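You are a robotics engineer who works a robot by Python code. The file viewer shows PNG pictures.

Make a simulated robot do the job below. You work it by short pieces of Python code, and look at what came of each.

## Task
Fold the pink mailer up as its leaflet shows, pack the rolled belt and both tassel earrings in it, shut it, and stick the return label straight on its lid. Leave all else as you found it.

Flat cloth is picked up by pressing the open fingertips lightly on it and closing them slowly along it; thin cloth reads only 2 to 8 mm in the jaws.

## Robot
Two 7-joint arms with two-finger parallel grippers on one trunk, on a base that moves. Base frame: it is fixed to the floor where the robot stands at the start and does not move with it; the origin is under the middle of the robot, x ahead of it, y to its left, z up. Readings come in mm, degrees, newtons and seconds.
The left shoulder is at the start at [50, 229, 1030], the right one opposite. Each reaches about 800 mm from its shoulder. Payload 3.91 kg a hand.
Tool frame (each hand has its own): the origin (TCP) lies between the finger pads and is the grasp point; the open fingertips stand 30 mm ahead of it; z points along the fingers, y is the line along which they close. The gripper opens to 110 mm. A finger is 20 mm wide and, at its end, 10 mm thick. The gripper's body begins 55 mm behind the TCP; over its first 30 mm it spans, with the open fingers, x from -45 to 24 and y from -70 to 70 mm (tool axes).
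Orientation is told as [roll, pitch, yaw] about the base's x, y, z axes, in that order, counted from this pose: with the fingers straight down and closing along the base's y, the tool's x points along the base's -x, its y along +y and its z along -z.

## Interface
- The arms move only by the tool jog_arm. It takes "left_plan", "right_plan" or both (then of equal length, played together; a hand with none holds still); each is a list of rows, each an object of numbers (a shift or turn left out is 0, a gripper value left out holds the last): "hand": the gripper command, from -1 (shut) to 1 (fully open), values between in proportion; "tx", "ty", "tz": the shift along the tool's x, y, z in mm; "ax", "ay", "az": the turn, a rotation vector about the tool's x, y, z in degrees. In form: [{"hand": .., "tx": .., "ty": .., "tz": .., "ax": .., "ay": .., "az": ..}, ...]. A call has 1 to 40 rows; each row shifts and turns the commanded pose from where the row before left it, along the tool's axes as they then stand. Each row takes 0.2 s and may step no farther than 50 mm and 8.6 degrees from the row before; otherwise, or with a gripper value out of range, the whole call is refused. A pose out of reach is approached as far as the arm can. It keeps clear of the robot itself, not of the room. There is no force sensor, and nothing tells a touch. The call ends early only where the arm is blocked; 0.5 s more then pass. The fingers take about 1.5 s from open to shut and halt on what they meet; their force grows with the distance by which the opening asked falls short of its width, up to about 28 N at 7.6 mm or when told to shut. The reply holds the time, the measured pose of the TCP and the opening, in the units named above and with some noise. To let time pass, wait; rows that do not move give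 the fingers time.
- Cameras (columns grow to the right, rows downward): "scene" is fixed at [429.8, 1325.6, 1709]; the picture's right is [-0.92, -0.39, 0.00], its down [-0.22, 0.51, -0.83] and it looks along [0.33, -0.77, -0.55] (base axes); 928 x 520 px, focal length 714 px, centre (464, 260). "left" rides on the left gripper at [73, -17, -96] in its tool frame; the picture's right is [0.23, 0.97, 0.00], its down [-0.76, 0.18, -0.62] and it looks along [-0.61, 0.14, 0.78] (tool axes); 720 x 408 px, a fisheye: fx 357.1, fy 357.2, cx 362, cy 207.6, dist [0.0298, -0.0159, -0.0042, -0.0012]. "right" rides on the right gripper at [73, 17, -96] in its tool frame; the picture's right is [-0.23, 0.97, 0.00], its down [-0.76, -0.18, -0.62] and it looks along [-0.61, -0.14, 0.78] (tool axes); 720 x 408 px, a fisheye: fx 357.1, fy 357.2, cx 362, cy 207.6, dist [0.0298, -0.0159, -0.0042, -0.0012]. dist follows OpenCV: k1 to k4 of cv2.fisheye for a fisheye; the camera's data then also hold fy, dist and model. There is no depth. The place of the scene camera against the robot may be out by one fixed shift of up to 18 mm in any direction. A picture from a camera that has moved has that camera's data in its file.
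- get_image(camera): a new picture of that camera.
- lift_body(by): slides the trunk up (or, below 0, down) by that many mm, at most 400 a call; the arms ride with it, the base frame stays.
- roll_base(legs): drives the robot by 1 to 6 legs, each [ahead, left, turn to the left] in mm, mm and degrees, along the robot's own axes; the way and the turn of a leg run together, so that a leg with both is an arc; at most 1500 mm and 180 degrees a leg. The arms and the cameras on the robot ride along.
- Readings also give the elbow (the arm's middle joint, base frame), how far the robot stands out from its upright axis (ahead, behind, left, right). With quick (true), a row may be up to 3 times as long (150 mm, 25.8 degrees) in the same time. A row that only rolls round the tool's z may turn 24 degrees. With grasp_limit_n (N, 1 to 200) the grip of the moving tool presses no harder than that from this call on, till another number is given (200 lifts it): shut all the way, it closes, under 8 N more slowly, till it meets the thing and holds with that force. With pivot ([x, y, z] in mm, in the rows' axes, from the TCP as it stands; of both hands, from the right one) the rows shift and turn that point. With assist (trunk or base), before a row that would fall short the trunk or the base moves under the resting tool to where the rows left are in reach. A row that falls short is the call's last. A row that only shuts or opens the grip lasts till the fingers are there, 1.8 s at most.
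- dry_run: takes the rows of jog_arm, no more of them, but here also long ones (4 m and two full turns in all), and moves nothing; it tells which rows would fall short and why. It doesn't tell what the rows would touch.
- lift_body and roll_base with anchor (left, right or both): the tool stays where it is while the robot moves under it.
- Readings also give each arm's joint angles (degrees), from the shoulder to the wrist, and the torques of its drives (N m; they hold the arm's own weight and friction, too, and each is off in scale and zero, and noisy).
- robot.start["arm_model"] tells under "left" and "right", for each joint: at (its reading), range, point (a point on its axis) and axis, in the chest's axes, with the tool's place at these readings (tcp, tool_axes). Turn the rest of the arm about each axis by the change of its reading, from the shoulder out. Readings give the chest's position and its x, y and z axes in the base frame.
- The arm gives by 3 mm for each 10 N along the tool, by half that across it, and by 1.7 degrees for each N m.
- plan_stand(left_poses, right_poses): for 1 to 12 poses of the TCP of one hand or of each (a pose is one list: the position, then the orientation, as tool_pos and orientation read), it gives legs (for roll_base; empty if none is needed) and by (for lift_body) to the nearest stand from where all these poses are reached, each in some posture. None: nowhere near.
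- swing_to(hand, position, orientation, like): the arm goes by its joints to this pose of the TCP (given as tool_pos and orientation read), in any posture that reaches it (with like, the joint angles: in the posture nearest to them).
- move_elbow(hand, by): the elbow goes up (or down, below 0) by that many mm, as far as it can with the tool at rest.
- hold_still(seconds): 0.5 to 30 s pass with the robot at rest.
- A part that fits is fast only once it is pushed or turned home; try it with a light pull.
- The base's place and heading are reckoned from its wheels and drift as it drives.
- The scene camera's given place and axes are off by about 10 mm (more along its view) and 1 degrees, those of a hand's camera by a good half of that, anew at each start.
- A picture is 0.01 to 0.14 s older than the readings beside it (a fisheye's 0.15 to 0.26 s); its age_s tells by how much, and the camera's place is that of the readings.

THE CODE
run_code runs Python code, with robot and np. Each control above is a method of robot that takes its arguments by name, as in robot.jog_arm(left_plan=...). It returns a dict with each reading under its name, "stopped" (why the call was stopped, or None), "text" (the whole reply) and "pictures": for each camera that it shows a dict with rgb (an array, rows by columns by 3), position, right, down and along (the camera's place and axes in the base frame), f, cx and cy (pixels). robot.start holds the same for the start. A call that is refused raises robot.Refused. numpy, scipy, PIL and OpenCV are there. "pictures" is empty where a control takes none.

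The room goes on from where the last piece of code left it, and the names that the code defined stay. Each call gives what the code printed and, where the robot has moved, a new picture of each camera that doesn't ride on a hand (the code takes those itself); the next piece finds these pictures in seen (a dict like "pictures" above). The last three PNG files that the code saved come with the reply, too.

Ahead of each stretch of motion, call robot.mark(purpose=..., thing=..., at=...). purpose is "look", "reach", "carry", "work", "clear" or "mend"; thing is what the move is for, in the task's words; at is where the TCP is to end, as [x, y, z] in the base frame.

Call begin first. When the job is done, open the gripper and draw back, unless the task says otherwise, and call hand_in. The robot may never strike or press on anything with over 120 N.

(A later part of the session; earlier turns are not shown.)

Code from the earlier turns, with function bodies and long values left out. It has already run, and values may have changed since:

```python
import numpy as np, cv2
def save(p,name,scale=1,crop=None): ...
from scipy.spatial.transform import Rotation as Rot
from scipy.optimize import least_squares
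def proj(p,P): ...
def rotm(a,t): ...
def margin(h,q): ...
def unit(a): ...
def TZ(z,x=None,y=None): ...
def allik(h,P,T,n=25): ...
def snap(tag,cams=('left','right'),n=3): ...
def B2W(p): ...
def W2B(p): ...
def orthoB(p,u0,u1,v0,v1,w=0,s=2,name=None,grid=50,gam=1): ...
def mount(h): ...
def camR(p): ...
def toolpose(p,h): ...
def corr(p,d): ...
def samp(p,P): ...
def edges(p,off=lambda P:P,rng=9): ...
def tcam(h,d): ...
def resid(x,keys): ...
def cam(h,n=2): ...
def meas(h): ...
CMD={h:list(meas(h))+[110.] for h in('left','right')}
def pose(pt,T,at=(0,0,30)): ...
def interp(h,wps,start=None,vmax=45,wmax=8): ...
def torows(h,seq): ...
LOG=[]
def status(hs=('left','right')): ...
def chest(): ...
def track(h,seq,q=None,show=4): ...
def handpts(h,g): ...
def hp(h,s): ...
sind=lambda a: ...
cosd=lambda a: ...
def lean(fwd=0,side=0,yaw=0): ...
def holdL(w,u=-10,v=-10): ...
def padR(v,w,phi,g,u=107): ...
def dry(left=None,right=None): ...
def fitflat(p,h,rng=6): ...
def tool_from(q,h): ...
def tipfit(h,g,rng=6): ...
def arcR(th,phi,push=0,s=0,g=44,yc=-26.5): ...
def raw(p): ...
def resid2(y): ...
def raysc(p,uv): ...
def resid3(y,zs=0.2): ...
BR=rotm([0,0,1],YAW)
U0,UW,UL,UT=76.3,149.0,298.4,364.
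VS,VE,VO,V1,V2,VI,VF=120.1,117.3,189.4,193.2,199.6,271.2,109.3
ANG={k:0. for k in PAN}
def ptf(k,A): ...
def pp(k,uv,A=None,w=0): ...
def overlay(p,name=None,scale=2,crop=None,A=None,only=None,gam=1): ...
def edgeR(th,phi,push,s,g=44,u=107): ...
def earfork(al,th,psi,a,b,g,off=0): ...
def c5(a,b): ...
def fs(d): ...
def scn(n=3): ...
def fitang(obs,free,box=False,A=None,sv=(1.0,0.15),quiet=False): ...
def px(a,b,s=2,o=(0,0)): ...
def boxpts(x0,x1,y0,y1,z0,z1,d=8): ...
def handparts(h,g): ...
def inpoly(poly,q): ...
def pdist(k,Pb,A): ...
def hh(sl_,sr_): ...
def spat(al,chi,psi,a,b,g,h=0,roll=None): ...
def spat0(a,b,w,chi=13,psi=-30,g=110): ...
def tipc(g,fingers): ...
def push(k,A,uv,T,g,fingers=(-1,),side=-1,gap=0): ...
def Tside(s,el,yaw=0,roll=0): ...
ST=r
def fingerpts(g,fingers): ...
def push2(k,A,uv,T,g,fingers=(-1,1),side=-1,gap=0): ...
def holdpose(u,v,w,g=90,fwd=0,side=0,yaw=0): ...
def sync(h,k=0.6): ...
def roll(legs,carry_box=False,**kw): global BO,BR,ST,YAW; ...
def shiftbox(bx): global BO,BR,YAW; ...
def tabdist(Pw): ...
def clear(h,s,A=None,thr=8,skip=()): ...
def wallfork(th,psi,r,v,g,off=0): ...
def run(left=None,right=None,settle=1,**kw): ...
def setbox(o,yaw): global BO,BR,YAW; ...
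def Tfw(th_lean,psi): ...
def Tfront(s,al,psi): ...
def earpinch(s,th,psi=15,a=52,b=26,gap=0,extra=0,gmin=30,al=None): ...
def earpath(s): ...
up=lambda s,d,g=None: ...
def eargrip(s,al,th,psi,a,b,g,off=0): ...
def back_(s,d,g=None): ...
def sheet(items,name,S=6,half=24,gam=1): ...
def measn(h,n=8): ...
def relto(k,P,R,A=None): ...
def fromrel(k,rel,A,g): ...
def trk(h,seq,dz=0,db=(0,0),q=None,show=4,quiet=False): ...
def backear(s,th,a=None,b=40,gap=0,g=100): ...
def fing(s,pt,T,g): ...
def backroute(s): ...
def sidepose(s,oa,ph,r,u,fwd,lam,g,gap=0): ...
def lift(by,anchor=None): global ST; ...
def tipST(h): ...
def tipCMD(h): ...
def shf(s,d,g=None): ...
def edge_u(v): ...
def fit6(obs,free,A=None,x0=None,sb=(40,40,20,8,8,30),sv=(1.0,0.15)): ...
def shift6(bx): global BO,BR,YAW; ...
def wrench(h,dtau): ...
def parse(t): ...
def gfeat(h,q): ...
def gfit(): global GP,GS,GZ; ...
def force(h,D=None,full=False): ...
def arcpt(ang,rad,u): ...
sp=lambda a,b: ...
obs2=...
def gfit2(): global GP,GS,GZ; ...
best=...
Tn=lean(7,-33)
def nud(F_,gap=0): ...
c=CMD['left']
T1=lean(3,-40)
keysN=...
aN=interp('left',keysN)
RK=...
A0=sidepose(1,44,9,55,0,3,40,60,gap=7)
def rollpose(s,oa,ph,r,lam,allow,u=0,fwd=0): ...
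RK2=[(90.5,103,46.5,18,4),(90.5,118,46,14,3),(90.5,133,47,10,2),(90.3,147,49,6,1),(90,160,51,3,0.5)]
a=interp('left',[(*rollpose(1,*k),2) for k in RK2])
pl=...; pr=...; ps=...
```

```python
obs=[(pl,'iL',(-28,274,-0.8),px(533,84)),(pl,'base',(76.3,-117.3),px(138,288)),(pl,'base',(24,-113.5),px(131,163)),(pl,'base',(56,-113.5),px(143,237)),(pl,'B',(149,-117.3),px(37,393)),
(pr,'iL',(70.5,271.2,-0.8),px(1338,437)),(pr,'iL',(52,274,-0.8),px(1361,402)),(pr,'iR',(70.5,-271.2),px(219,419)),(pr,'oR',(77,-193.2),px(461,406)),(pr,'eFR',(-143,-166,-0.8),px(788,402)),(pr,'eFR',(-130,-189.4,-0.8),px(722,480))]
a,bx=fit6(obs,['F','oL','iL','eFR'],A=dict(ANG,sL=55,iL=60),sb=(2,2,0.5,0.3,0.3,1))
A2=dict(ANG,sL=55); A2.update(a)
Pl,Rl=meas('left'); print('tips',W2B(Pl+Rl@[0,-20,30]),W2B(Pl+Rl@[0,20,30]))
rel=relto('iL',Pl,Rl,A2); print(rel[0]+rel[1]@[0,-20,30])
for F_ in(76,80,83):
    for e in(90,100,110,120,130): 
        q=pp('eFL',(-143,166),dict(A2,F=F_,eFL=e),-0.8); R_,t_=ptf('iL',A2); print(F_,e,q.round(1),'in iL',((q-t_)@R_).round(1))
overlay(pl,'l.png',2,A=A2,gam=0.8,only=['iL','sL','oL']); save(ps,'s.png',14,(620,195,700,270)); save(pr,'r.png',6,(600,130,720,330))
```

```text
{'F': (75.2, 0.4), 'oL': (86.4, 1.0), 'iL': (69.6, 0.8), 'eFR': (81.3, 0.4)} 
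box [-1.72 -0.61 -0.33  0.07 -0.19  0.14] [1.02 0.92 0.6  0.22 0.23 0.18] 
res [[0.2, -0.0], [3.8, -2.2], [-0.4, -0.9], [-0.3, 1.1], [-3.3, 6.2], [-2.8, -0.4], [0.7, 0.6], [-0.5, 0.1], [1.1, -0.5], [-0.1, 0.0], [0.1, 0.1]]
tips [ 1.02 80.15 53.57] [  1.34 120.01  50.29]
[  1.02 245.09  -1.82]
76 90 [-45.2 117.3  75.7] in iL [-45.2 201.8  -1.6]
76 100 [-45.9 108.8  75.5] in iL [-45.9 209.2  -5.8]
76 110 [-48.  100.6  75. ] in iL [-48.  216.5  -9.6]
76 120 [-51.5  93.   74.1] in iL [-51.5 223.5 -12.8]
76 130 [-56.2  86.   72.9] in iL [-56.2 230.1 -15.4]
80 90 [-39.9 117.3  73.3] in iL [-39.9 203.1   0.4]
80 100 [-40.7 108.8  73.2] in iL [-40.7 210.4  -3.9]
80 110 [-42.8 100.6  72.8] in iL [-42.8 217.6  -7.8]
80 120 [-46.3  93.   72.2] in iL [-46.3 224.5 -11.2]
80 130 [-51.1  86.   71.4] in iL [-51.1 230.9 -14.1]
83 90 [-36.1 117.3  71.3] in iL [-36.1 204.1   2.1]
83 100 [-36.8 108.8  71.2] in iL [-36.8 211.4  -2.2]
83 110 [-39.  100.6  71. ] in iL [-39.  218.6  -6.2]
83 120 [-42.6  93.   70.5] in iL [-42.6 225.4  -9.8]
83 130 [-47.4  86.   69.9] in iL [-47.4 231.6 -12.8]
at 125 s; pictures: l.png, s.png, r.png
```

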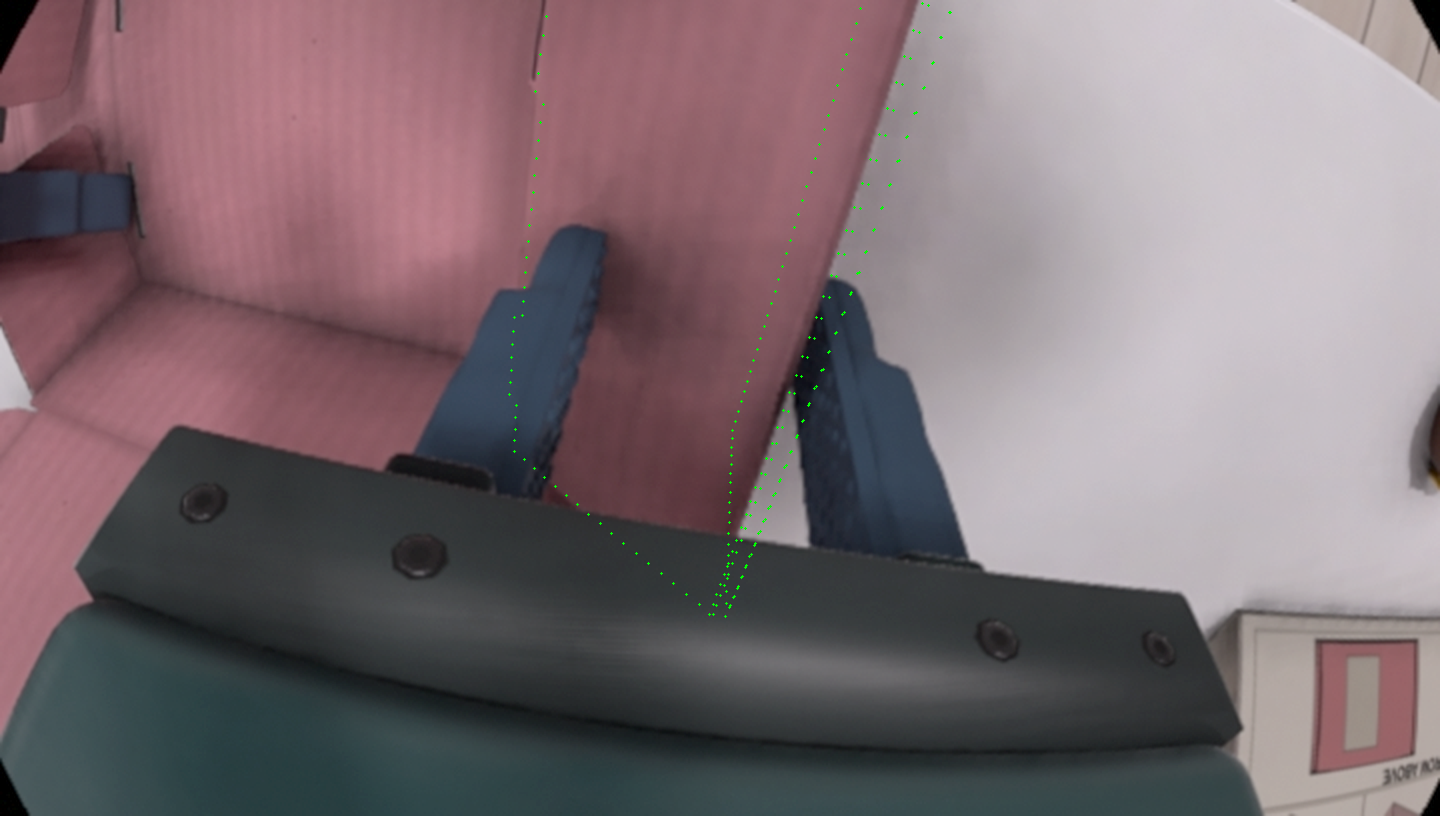

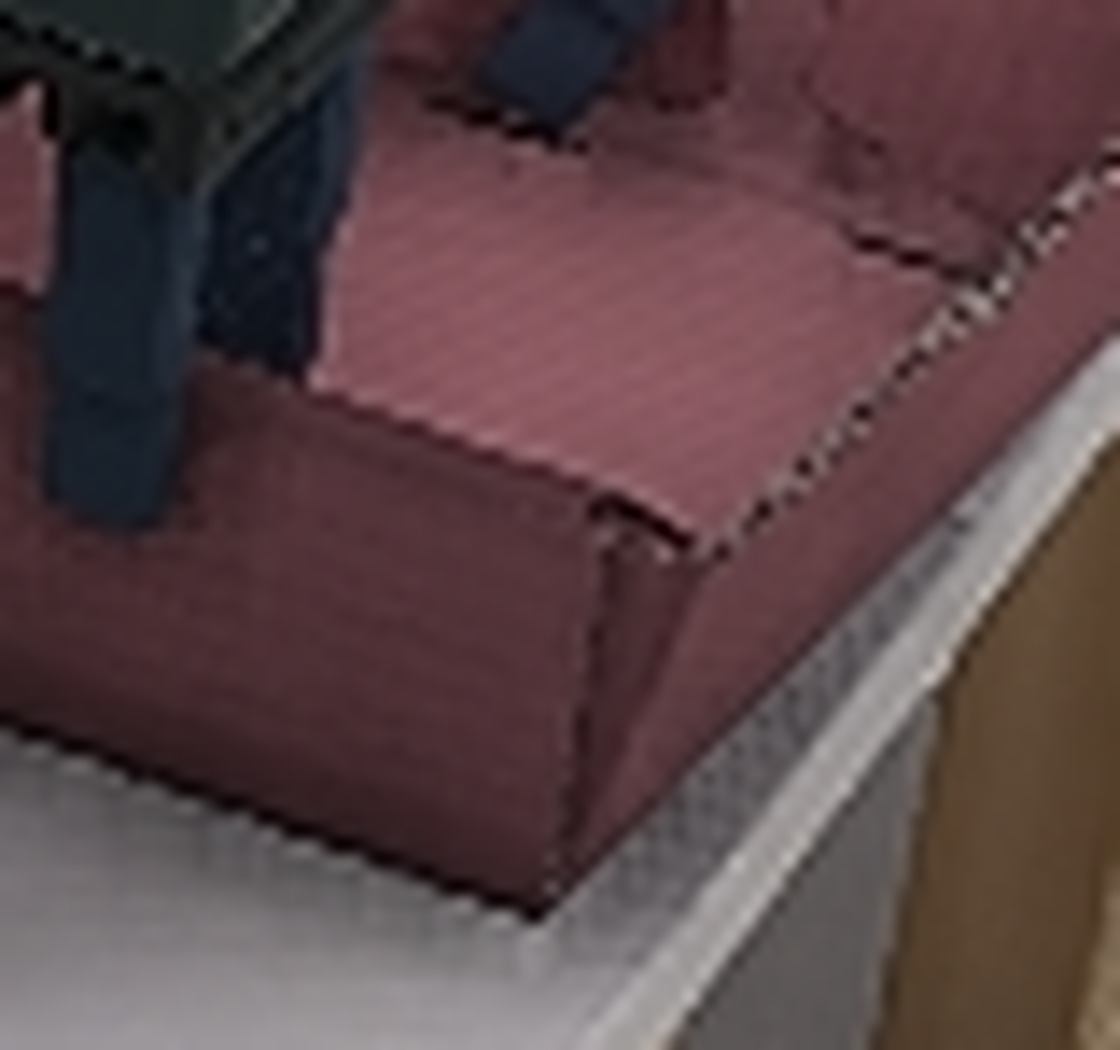

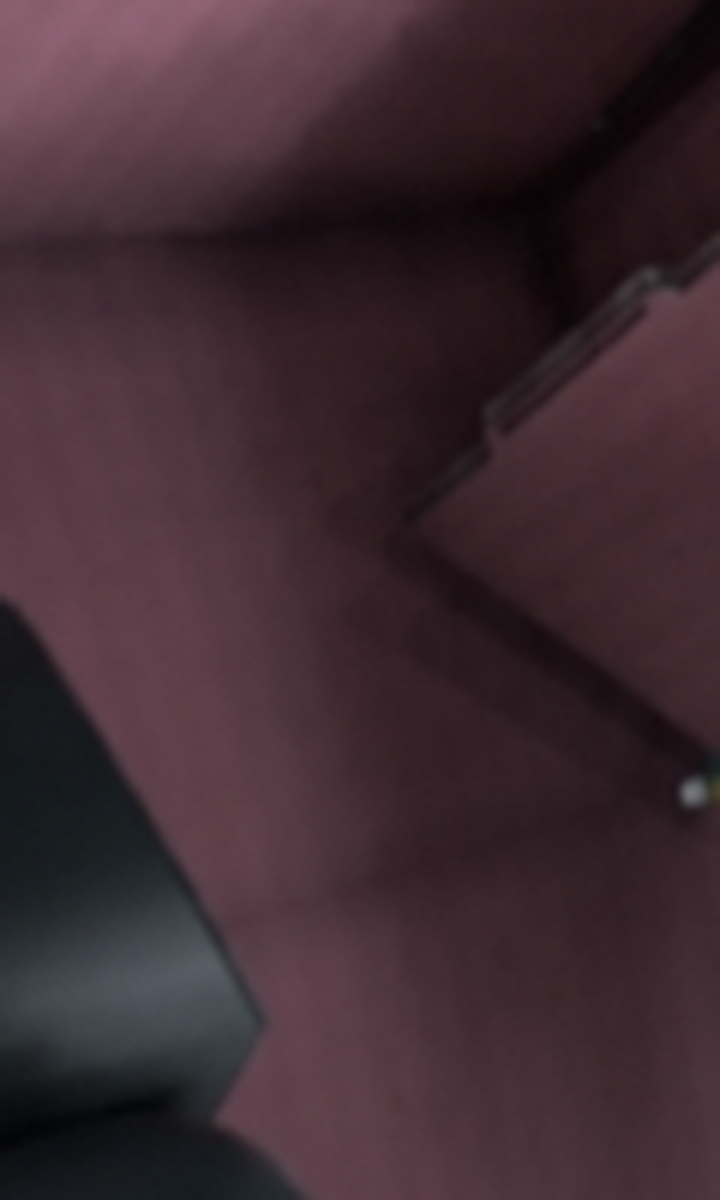

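```python
shiftbox([-1.0,-0.4,0.1]); ANG.update(F=75.3,oL=90,sL=30,iL=90,eFR=81.5,eBR=79,B=84.4)
Pl,Rl=meas('left'); Pl=(Pl+np.array(ST['left_tool_pos']))/2; c=CMD['left']
LE=(c[0]+0.65*(Pl-c[0])+BR@[-1,0,0],Rot.from_rotvec(0.65*Rot.from_matrix(Rl@c[1].T).as_rotvec()).as_matrix()@c[1],36.0)
Lact=(Pl,Rl,40)
Pm,Rm=meas('right'); Pm=(Pm+np.array(ST['right_tool_pos']))/2
REL=relto('eBR',Pm,Rm); print('tip in ear',REL[0]+REL[1]@[0,0,30],REL[1].round(2))
AB=dict(B=76)
def bear2(th,a,b,g,fwd,yaw,gap=0,s=-1):
    k='eB'+'LR'[s<0]; return push2(k,{**AB,k:th},(U0+b,s*(VE+a)),lean(fwd,0,yaw),g,(s,),gap=gap)
r1=fromrel('eBR',REL,dict(B=77,eBR=79),0)
KB=[(82,43,20,26,17,6),(98,46,28,40,15,4),(115,48,30,42,14,3),(132,49,30,42,14,3),(147,49,30,42,14,3),(157,49,30,42,14,3),(162,49,30,42,14,3)]
print('r1',W2B(r1[0]+r1[1]@[0,0,30]))
for k in KB:
    s=bear2(*k); print(k[0],W2B(s[0]+s[1]@[0,-s[2]/2,30]).round(),clear('right',s,{**AB,'eBR':k[0]},thr=10),hh(Lact,s))
def tops(Fa,Ba,a=40,dz=0,s=-1,eF=81.5,eB=81):
    k='LR'[s<0]; b=71.2-4.5*a/48.7; A=dict(ANG,F=Fa,B=Ba); A['eF'+k]=eF; A['eB'+k]=eB
    pf=pp('eF'+k,(-U0-b,s*(VE+a)),A,-0.8); pb=pp('eB'+k,(U0+b,s*(VE+a)),A,-0.8); d=pb-pf; y=unit(d)*s
    T=TZ(np.cross(np.cross(y,[0,0,-1.]),y),y=y); return (*pose((pf+pb)/2+[0,0,1.0+dz],T),float(np.linalg.norm(d)-6.5))
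for Fa in(75.5,80,84,88):
    s=tops(Fa,Fa); print(Fa,W2B(s[0]+s[1]@[0,0,30]),round(s[2],1),(BR.T@s[1])[:,0],clear('right',s,dict(F=Fa,B=Fa,eBR=81),thr=12),hh(Lact,s))
print(trk('right',interp('right',[r1]+[bear2(*k) for k in KB]+[up(tops(75.5,76),20),tops(88,88)]),show=5))
```

```text
box [ 584.77 -225.89  800.4 ] -15.35
tip in ear [  78.72 -156.32   -0.1 ] [[-0.49 -0.01 -0.87]
 [-0.87  0.    0.49]
 [-0.    1.   -0.01]]
r1 [  39.4  -124.06   10.2 ]
82 [  40. -127.   29.] f-/eBR 1 83
98 [  38. -115.   38.] f-/eBR 1 62
115 [  37. -102.   40.] f-/eBR 1 49
132 [ 41. -89.  39.] f-/eBR 1 36
147 [ 48. -79.  37.] f-/eBR 1 26
157 [ 54. -73.  36.] f-/eBR 1 21
162 [ 58. -70.  35.] f-/eBR 1 18
75.5 [   0.03 -123.38   75.45] 103.4 [-0. -1. -0.] f-/eBR -0, f+/eFR -0 114
80 [   0.03 -123.38   73.54] 91.7 [-0. -1. -0.] f-/eBR 0, f+/eFR 0 114
84 [   0.03 -123.38   71.47] 81.6 [-0. -1.  0.] f-/eBR 0, f+/eFR 0 114
88 [   0.03 -123.38   69.04] 71.8 [-0. -1. -0.] f-/eBR 0, f+/eFR 0, body/lid 11, body/fR 11 113
0 [ 44.  29. -69.  87.  40. -72.  50.] err 0.0 marg 43
5 [ 49.  16. -69.  79.  39. -82.  59.] err 0.0 marg 33
10 [ 54.  20. -73.  82.  48. -81.  36.] err 0.0 marg 34
15 [ 59.  27. -77.  88.  61. -84.  -3.] err 0.0 marg 31
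19 [ 59.  29. -79.  89.  64. -85. -27.] err 0.0 marg 30
((0, 28), array([ 59.49,  29.21, -79.11,  89.2 ,  63.9 , -85.22, -26.55]))
at 125 s; pictures: none, as the robot has not moved
```

```python
c=CMD['right']; c[0]=c[0]+BR@[1.5,-2.3,1.5]; c[1]=Rot.from_rotvec(0.5*Rot.from_matrix(Rm@c[1].T).as_rotvec()).as_matrix()@c[1]
g0=c[2]; sl=interp('left',[(*LE,3)])
r0=fromrel('eBR',REL,dict(B=84,eBR=79),g0); r1=fromrel('eBR',REL,dict(B=76.5,eBR=79),g0)
r2=(r1[0]+r1[1]@[0,2.5,0],r1[1],9.0)
sr=[tuple(c)]*2+interp('right',[r0,(*r1,3),r2,r2])
robot.mark(purpose='mend',thing='pink mailer: front and back wall',at=[float(x) for x in r2[0]])
run(left=sl,right=sr,settle=2); ANG.update(B=76.5); print(force('left'),force('right'))
pl=cam('left');pr=cam('right'); overlay(pl,'l.png',2,gam=0.8); overlay(pr,'r.png',2,gam=0.8); ps=scn(); overlay(ps,'s.png',6,(565,90,745,290))
```

```text
TEXT: ["left joints allow a turn about the tool's z of: [220.0, -120.0]", "right joints allow a turn about the tool's z of: [160.0, -260.0]"]
t 127.8
left tip [  3.06 102.58  46.94] dev [ 2.33 -0.61  3.15] rot [-0.08 -0.25  0.06] open 37.2 q [ 71.  28. -98.  84.  77. -68.  54.] tq [6.45, -0.5, 3.33, 1.65, 0.35, 0.44, 0.04]
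right tip [  36.6  -121.5     9.52] dev [-2.2   0.38 -1.  ] rot [-0.68  0.42  0.5 ] open 9.0 q [ 52.  31. -81.  88.  45. -68.  56.] tq [11.49, 0.68, 5.05, 3.5, -0.12, 0.36, 0.04]
(array([  0.9,  -3. , -12.4]), array([ 0.  , -0.03,  0.02])) (array([-2. , -0.5,  1. ]), array([ 0.23, -0.48, -0.01]))
at 128 s; pictures: scene, l.png, r.png, s.png
```

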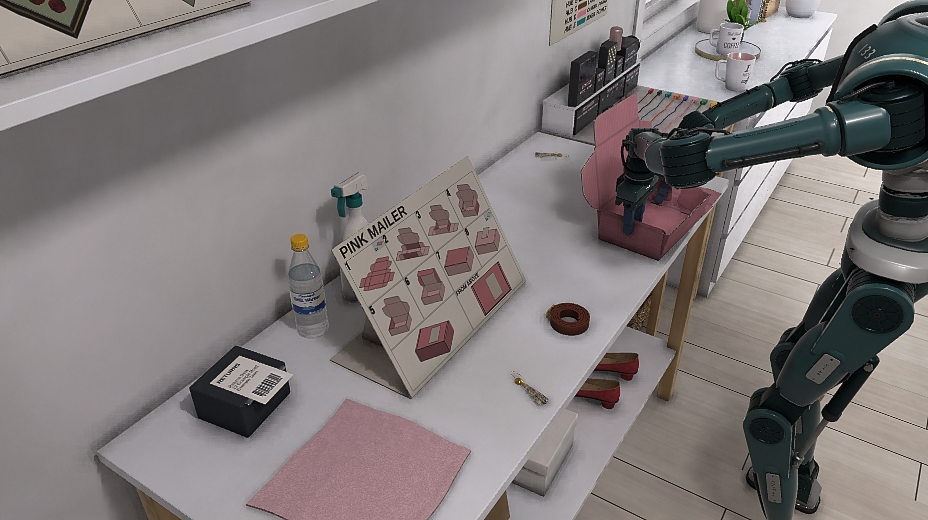

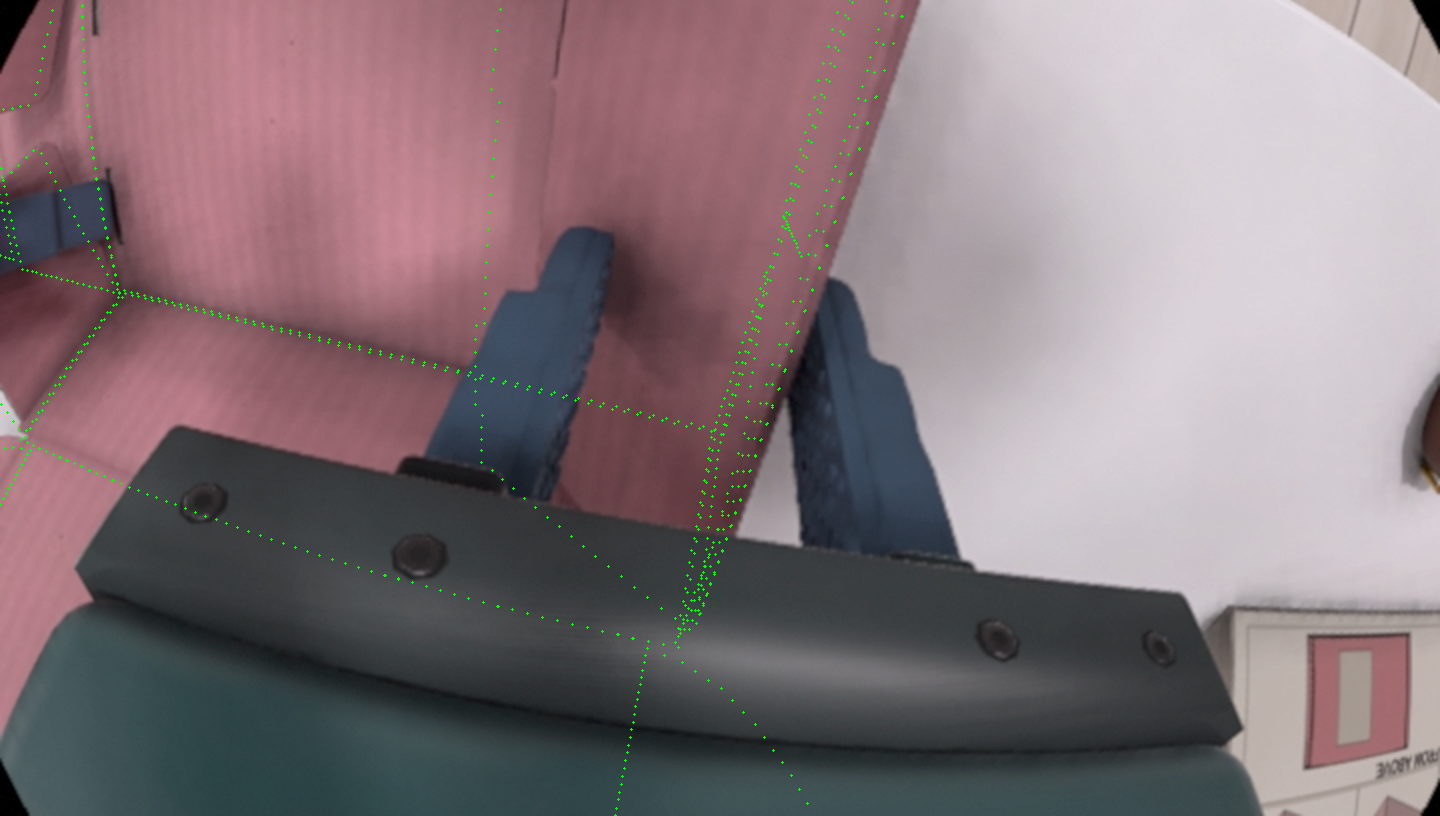

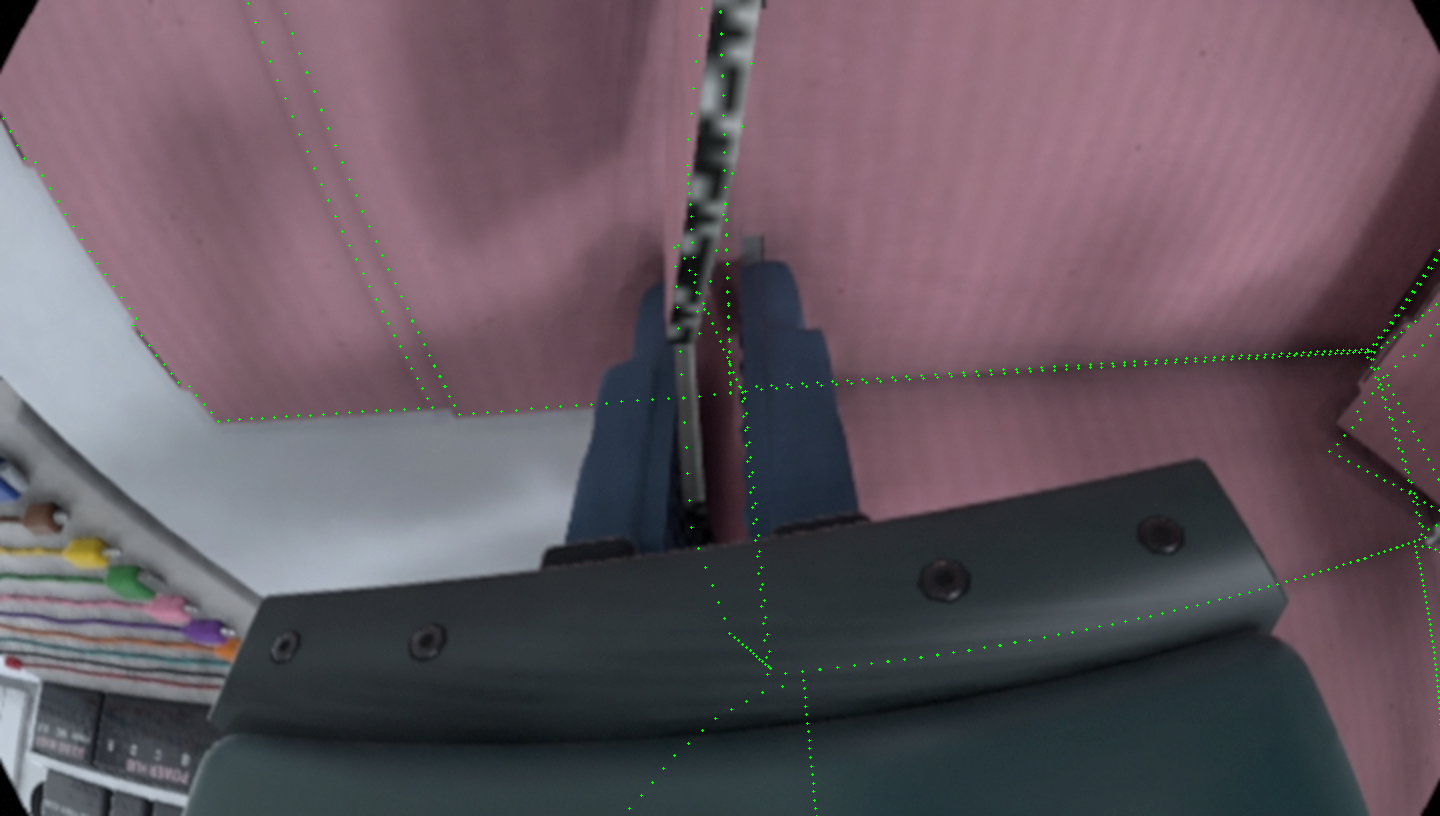

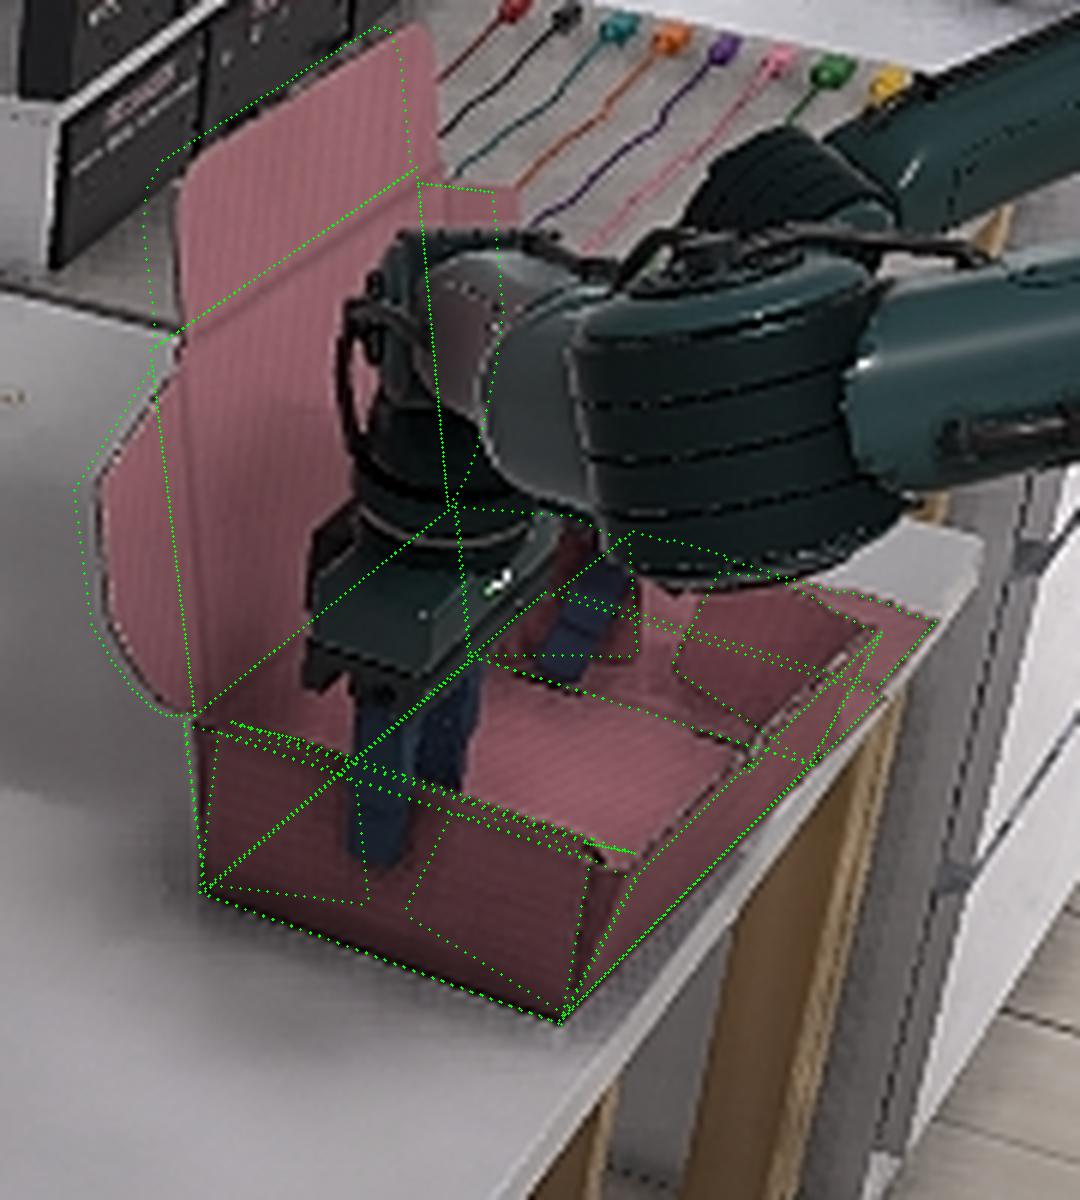

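```python
sp=lambda a,b:px(a,b,6,(565,90))
obs=[(pl,'iL',(-28,274,-0.8),px(553,78)),(pl,'base',(-24,-113.5),px(96,34)),(pl,'base',(24,-113.5),px(108,170)),(pl,'base',(56,-113.5),px(121,243)),(pl,'B',(149,-117.3),px(23,428)),
(pr,'iL',(70.5,271.2,-0.8),px(1338,424)),(pr,'iL',(52,274,-0.8),px(1360,385)),(pr,'iR',(70.5,-271.2),px(219,421)),(pr,'oR',(77,-193.2),px(459,414)),(pr,'base',(24,-113.5),px(753,238)),(pr,'eFR',(-130,-189.4,-0.8),px(682,340)),(pr,'eFR',(-143,-166,-0.8),px(697,250)),(pr,'eBR',(130,-189.4,-0.8),px(695,501)),
(ps,'fL',(267,173.3),sp(99,483)),(ps,'lid',(298.4,107),sp(183,340)),(ps,'fR',(267,-173.3),sp(519,188)),(ps,'F',(-149,117.3),sp(630,876))]
sheet([(o[0],o[3]) for o in obs],'sh.png',gam=0.7)
a,bx=fit6(obs,['F','B','lid','sL','iL','eFR','eBR'],A=dict(ANG,oL=90,sL=45,iL=85,B=80),sb=(3,3,0.5,0.3,0.3,1))
```

```text
{'F': (86.8, 0.5), 'B': (79.3, 0.3), 'lid': (-3.8, 1.6), 'sL': (3.7, 12.7), 'iL': (127.6, 11.8), 'eFR': (82.0, 0.6), 'eBR': (82.0, 0.5)} 
box [-0.48 -1.33  0.01  0.48  0.19  0.48] [1.02 0.99 0.47 0.26 0.24 0.18] 
res [[0.1, -0.1], [-0.3, 1.4], [0.1, -2.1], [0.7, 0.7], [-1.9, 0.1], [-1.1, 0.7], [0.6, -0.6], [1.1, 0.2], [-0.3, 0.8], [-0.8, -0.7], [-1.3, -0.1], [1.5, -0.2], [0.0, 0.1], [0.9, 0.3], [-0.2, 0.4], [-0.5, 0.4], [-0.4, -3.8]]
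at 128 s; pictures: sh.png
```

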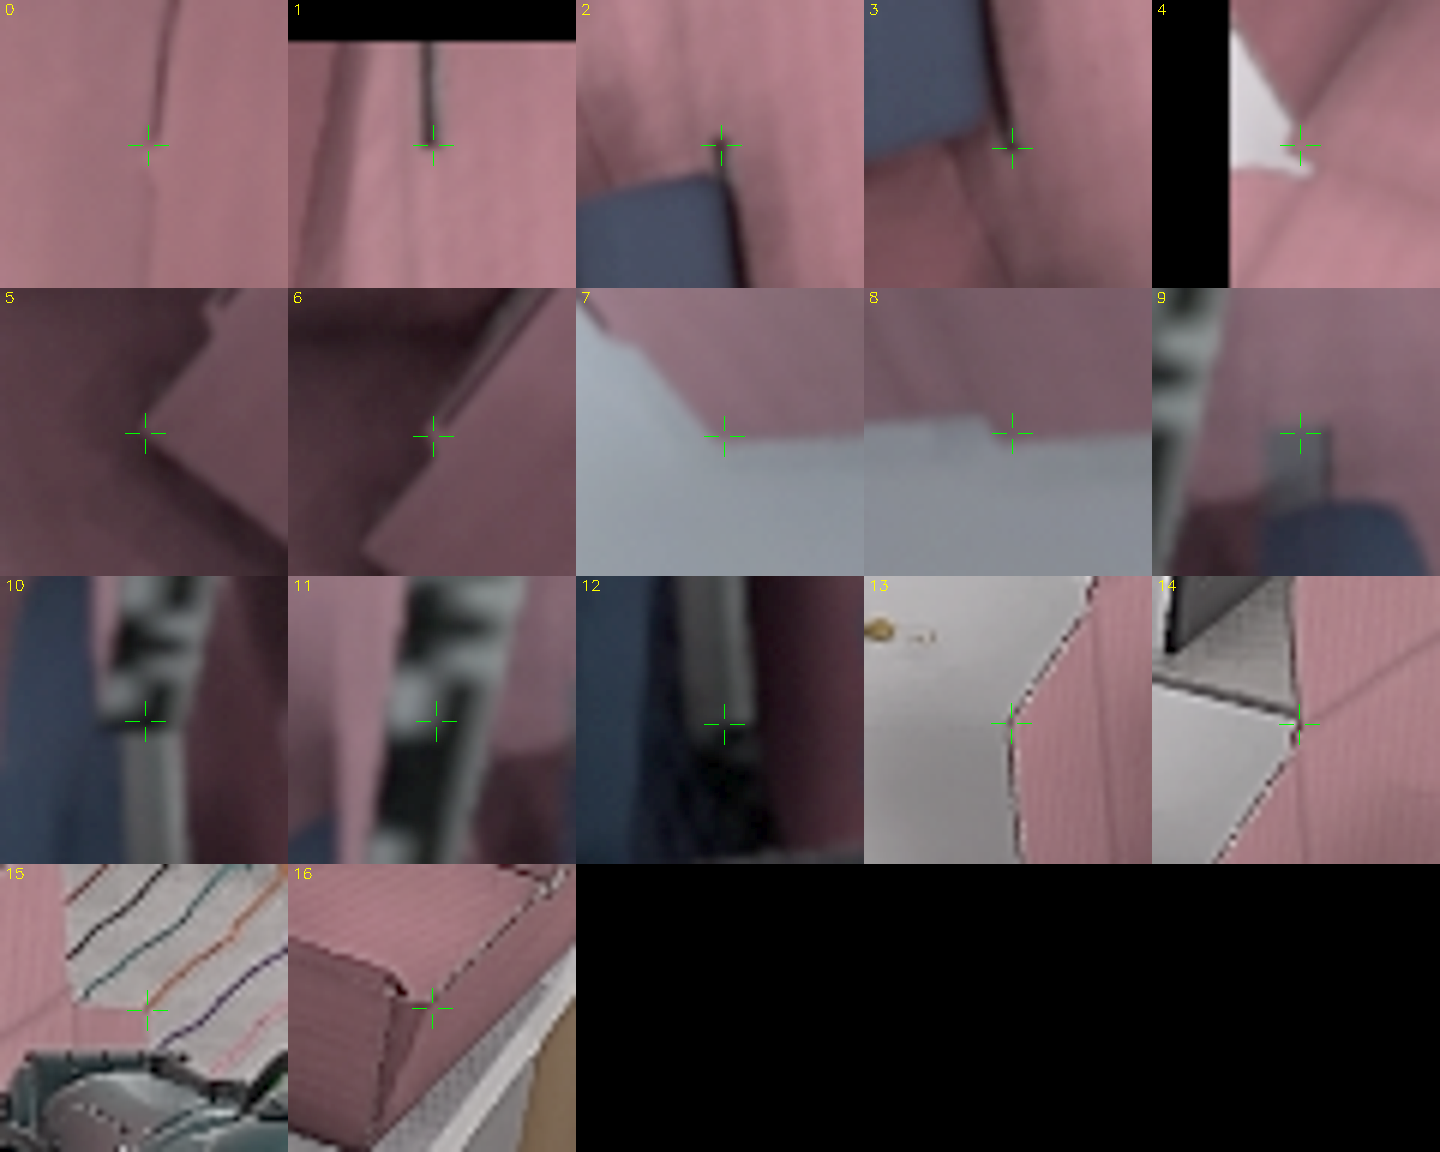

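```python
for F_ in(75,78,81,84,87):
    print(F_,[(proj(pr,B2W(pp('eFR',uv,dict(ANG,F=F_),-0.8)))*2).round().tolist() for uv in((-143,-166),(-130,-189.4),(-81,-189.4))],[((proj(ps,B2W(pp(k,uv,dict(ANG,F=F_),-0.8)))+.5-[565,90])*6).round().tolist() for k,uv in(('F',(-149,117.3)),('F',(-149,-117.3)),('eFR',(-130,-189.4)),('eFR',(-81,-189.4)))],[(proj(pl,B2W(pp('eFR',uv,dict(ANG,F=F_),-0.8)))*2).round().tolist() for uv in((-130,-189.4),(-81,-189.4))])
print(W2B(pr['position']))
save(ps,'s.png',12,(640,170,730,265)); save(pl,'l.png',8,(0,0,100,140)); save(pr,'r.png',4,(270,0,450,290))
```

```text
75 [[729.0, 120.0], [690.0, 332.0], [681.0, 163.0]] [[637.0, 880.0], [884.0, 634.0], [721.0, 571.0], [674.0, 663.0]] [[-78.0, 127.0], [28.0, 104.0]]
78 [[728.0, 159.0], [691.0, 335.0], [681.0, 156.0]] [[628.0, 875.0], [876.0, 629.0], [712.0, 575.0], [670.0, 669.0]] [[-70.0, 133.0], [36.0, 103.0]]
81 [[726.0, 190.0], [691.0, 335.0], [680.0, 149.0]] [[619.0, 870.0], [867.0, 625.0], [703.0, 580.0], [667.0, 676.0]] [[-62.0, 139.0], [43.0, 101.0]]
84 [[725.0, 215.0], [691.0, 333.0], [680.0, 141.0]] [[610.0, 865.0], [858.0, 621.0], [694.0, 584.0], [664.0, 683.0]] [[-54.0, 144.0], [51.0, 100.0]]
87 [[724.0, 233.0], [691.0, 329.0], [679.0, 132.0]] [[600.0, 861.0], [849.0, 618.0], [685.0, 590.0], [661.0, 691.0]] [[-45.0, 149.0], [58.0, 97.0]]
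[ -69.44 -127.27  114.66]
at 128 s; pictures: s.png, l.png, r.png
```

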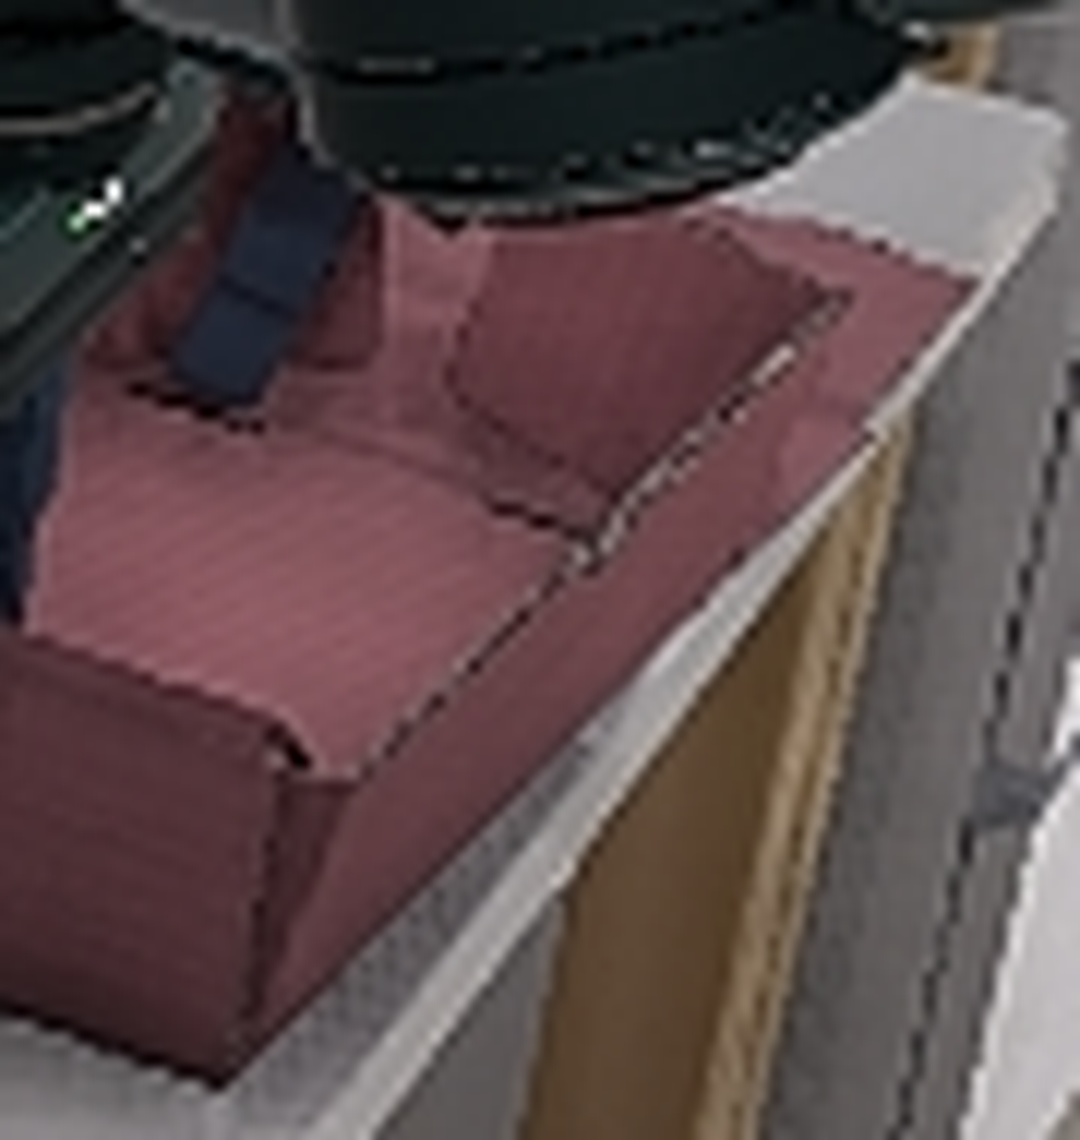

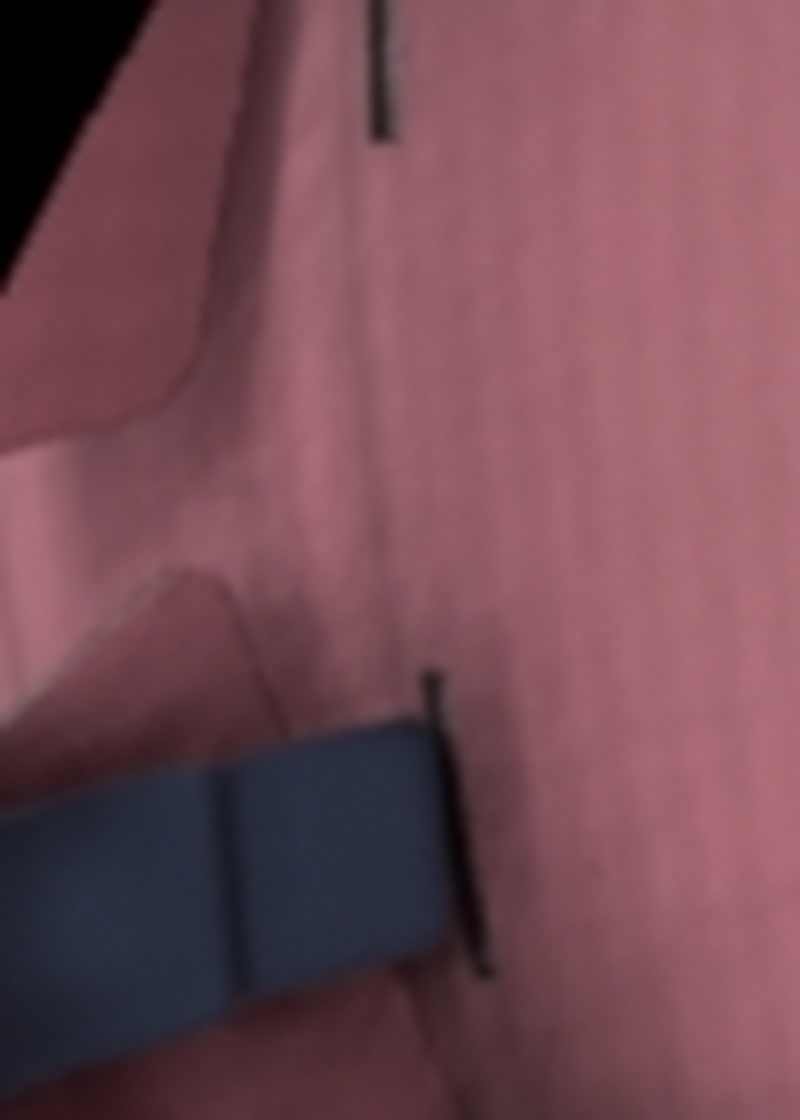

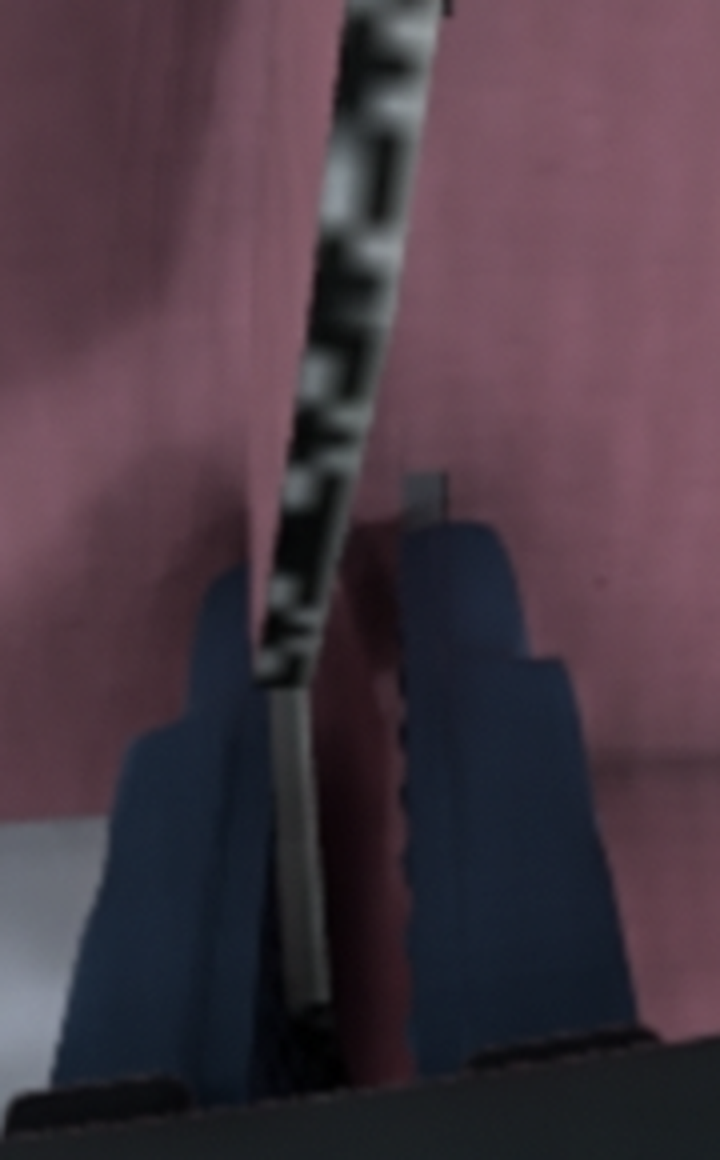

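```python
shiftbox([-0.4,-1.0,0.3]); ANG.update(F=78,B=79.3,lid=-3,sL=40,iL=91,eFR=82,eBR=82); sync('right',0.7)
AB=dict(B=79.3)
KB=[(88,43,18,22,17,6),(100,46,28,36,15,4),(116,48,30,42,14,3),(132,49,30,42,14,3),(147,49,30,42,14,3),(157,49,30,42,14,3),(162,49,30,42,14,3)]
back=[(150,49,30,42,14,3),(130,49,30,42,14,3),(110,49,32,42,12,3),(92,48,34,42,10,3),(76,46,38,42,8,3)]
a=interp('right',[bear2(*k) for k in KB]); a+=[a[-1]]+interp('right',[bear2(*k) for k in back],start=a[-1])
T0=tops(78,79.3); pre=up(T0,12)
e=a[-1]; m1=(shf(e,(-8,0,46))[0],Rot.from_matrix(e[1]).as_matrix()@rotm([0,0,1],8),50)
b=interp('right',[m1,pre],start=e,wmax=8.5)
Lact=(*meas('left'),37)
for s in b: print(W2B(s[0]+s[1]@[0,0,30]).round(),round(s[2]),clear('right',s,dict(eBR=82),thr=10),hh(Lact,s))
print(min(hh(Lact,s) for s in a))
if dry(right=a+b):
    robot.mark(purpose='work',thing='pink mailer: back right ear',at=[float(x) for x in bear2(*KB[-1])[0]])
    run(left=[up(CMD['left'],-2.5)],right=a,settle=0,quiet=True)
    robot.mark(purpose='reach',thing='pink mailer: front and back wall',at=[float(x) for x in pre[0]])
    run(right=b,settle=2); status(['left']); print(force('left'),force('right'),tipST('right'),tipCMD('right'))
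    pl=cam('left');pr=cam('right'); overlay(pl,'l.png',2,gam=0.8); overlay(pr,'r.png',2,gam=0.8); ps=scn(); overlay(ps,'s.png',6,(565,90,745,290))
```

```text
box [ 584.12 -226.75  800.4 ] -15.05
[  36. -113.   67.] 46 f-/eBR 8 84
[  32. -113.   90.] 50  84
[  30. -113.   90.] 54  87
[  27. -114.   90.] 58  85
[  24. -115.   89.] 61  86
[  21. -115.   89.] 65  87
[  19. -116.   89.] 69  90
[  16. -117.   88.] 73  95
[  13. -118.   88.] 76  101
[  10. -119.   88.] 80  108
[   7. -120.   87.] 84  111
[   5. -121.   87.] 88  112
[   2. -122.   86.] 91  115
[  -1. -123.   86.] 95  118
21
every row is in reach
TEXT: ["left joints allow a turn about the tool's z of: [220.0, -120.0]", "right joints allow a turn about the tool's z of: [150.0, -240.0]"]
TEXT: ["right joints allow a turn about the tool's z of: [230.0, -150.0]"]
t 134.8
right tip [  -1.89 -122.4    84.09] dev [-1.18  1.1  -2.07] rot [-0.22 -0.2   0.36] open 95.5 q [ 65.  31. -85.  93.  69. -83. -24.] tq [12.96, 0.78, 5.68, 1.82, 0.01, -0.02, 0.01]
left tip [  2.08 103.69  40.61] dev [ 0.35 -0.51 -0.68] rot [-0.05 -0.38  0.  ] open 36.1 q [  71.   28. -100.   83.   77.  -67.   54.] tq [10.41, 0.56, 5.27, 1.8, 0.34, 0.01, 0.01]
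(array([-0. ,  0. , -1.8]), array([-0.08,  0.05, -0.02])) (array([ 0.1, -0.9,  1. ]), array([ 0.13, -0.05, -0.02])) [  -3.47 -123.25   84.7 ] [  -0.81 -123.38   86.16]
at 135 s; pictures: scene, l.png, r.png, s.png
```

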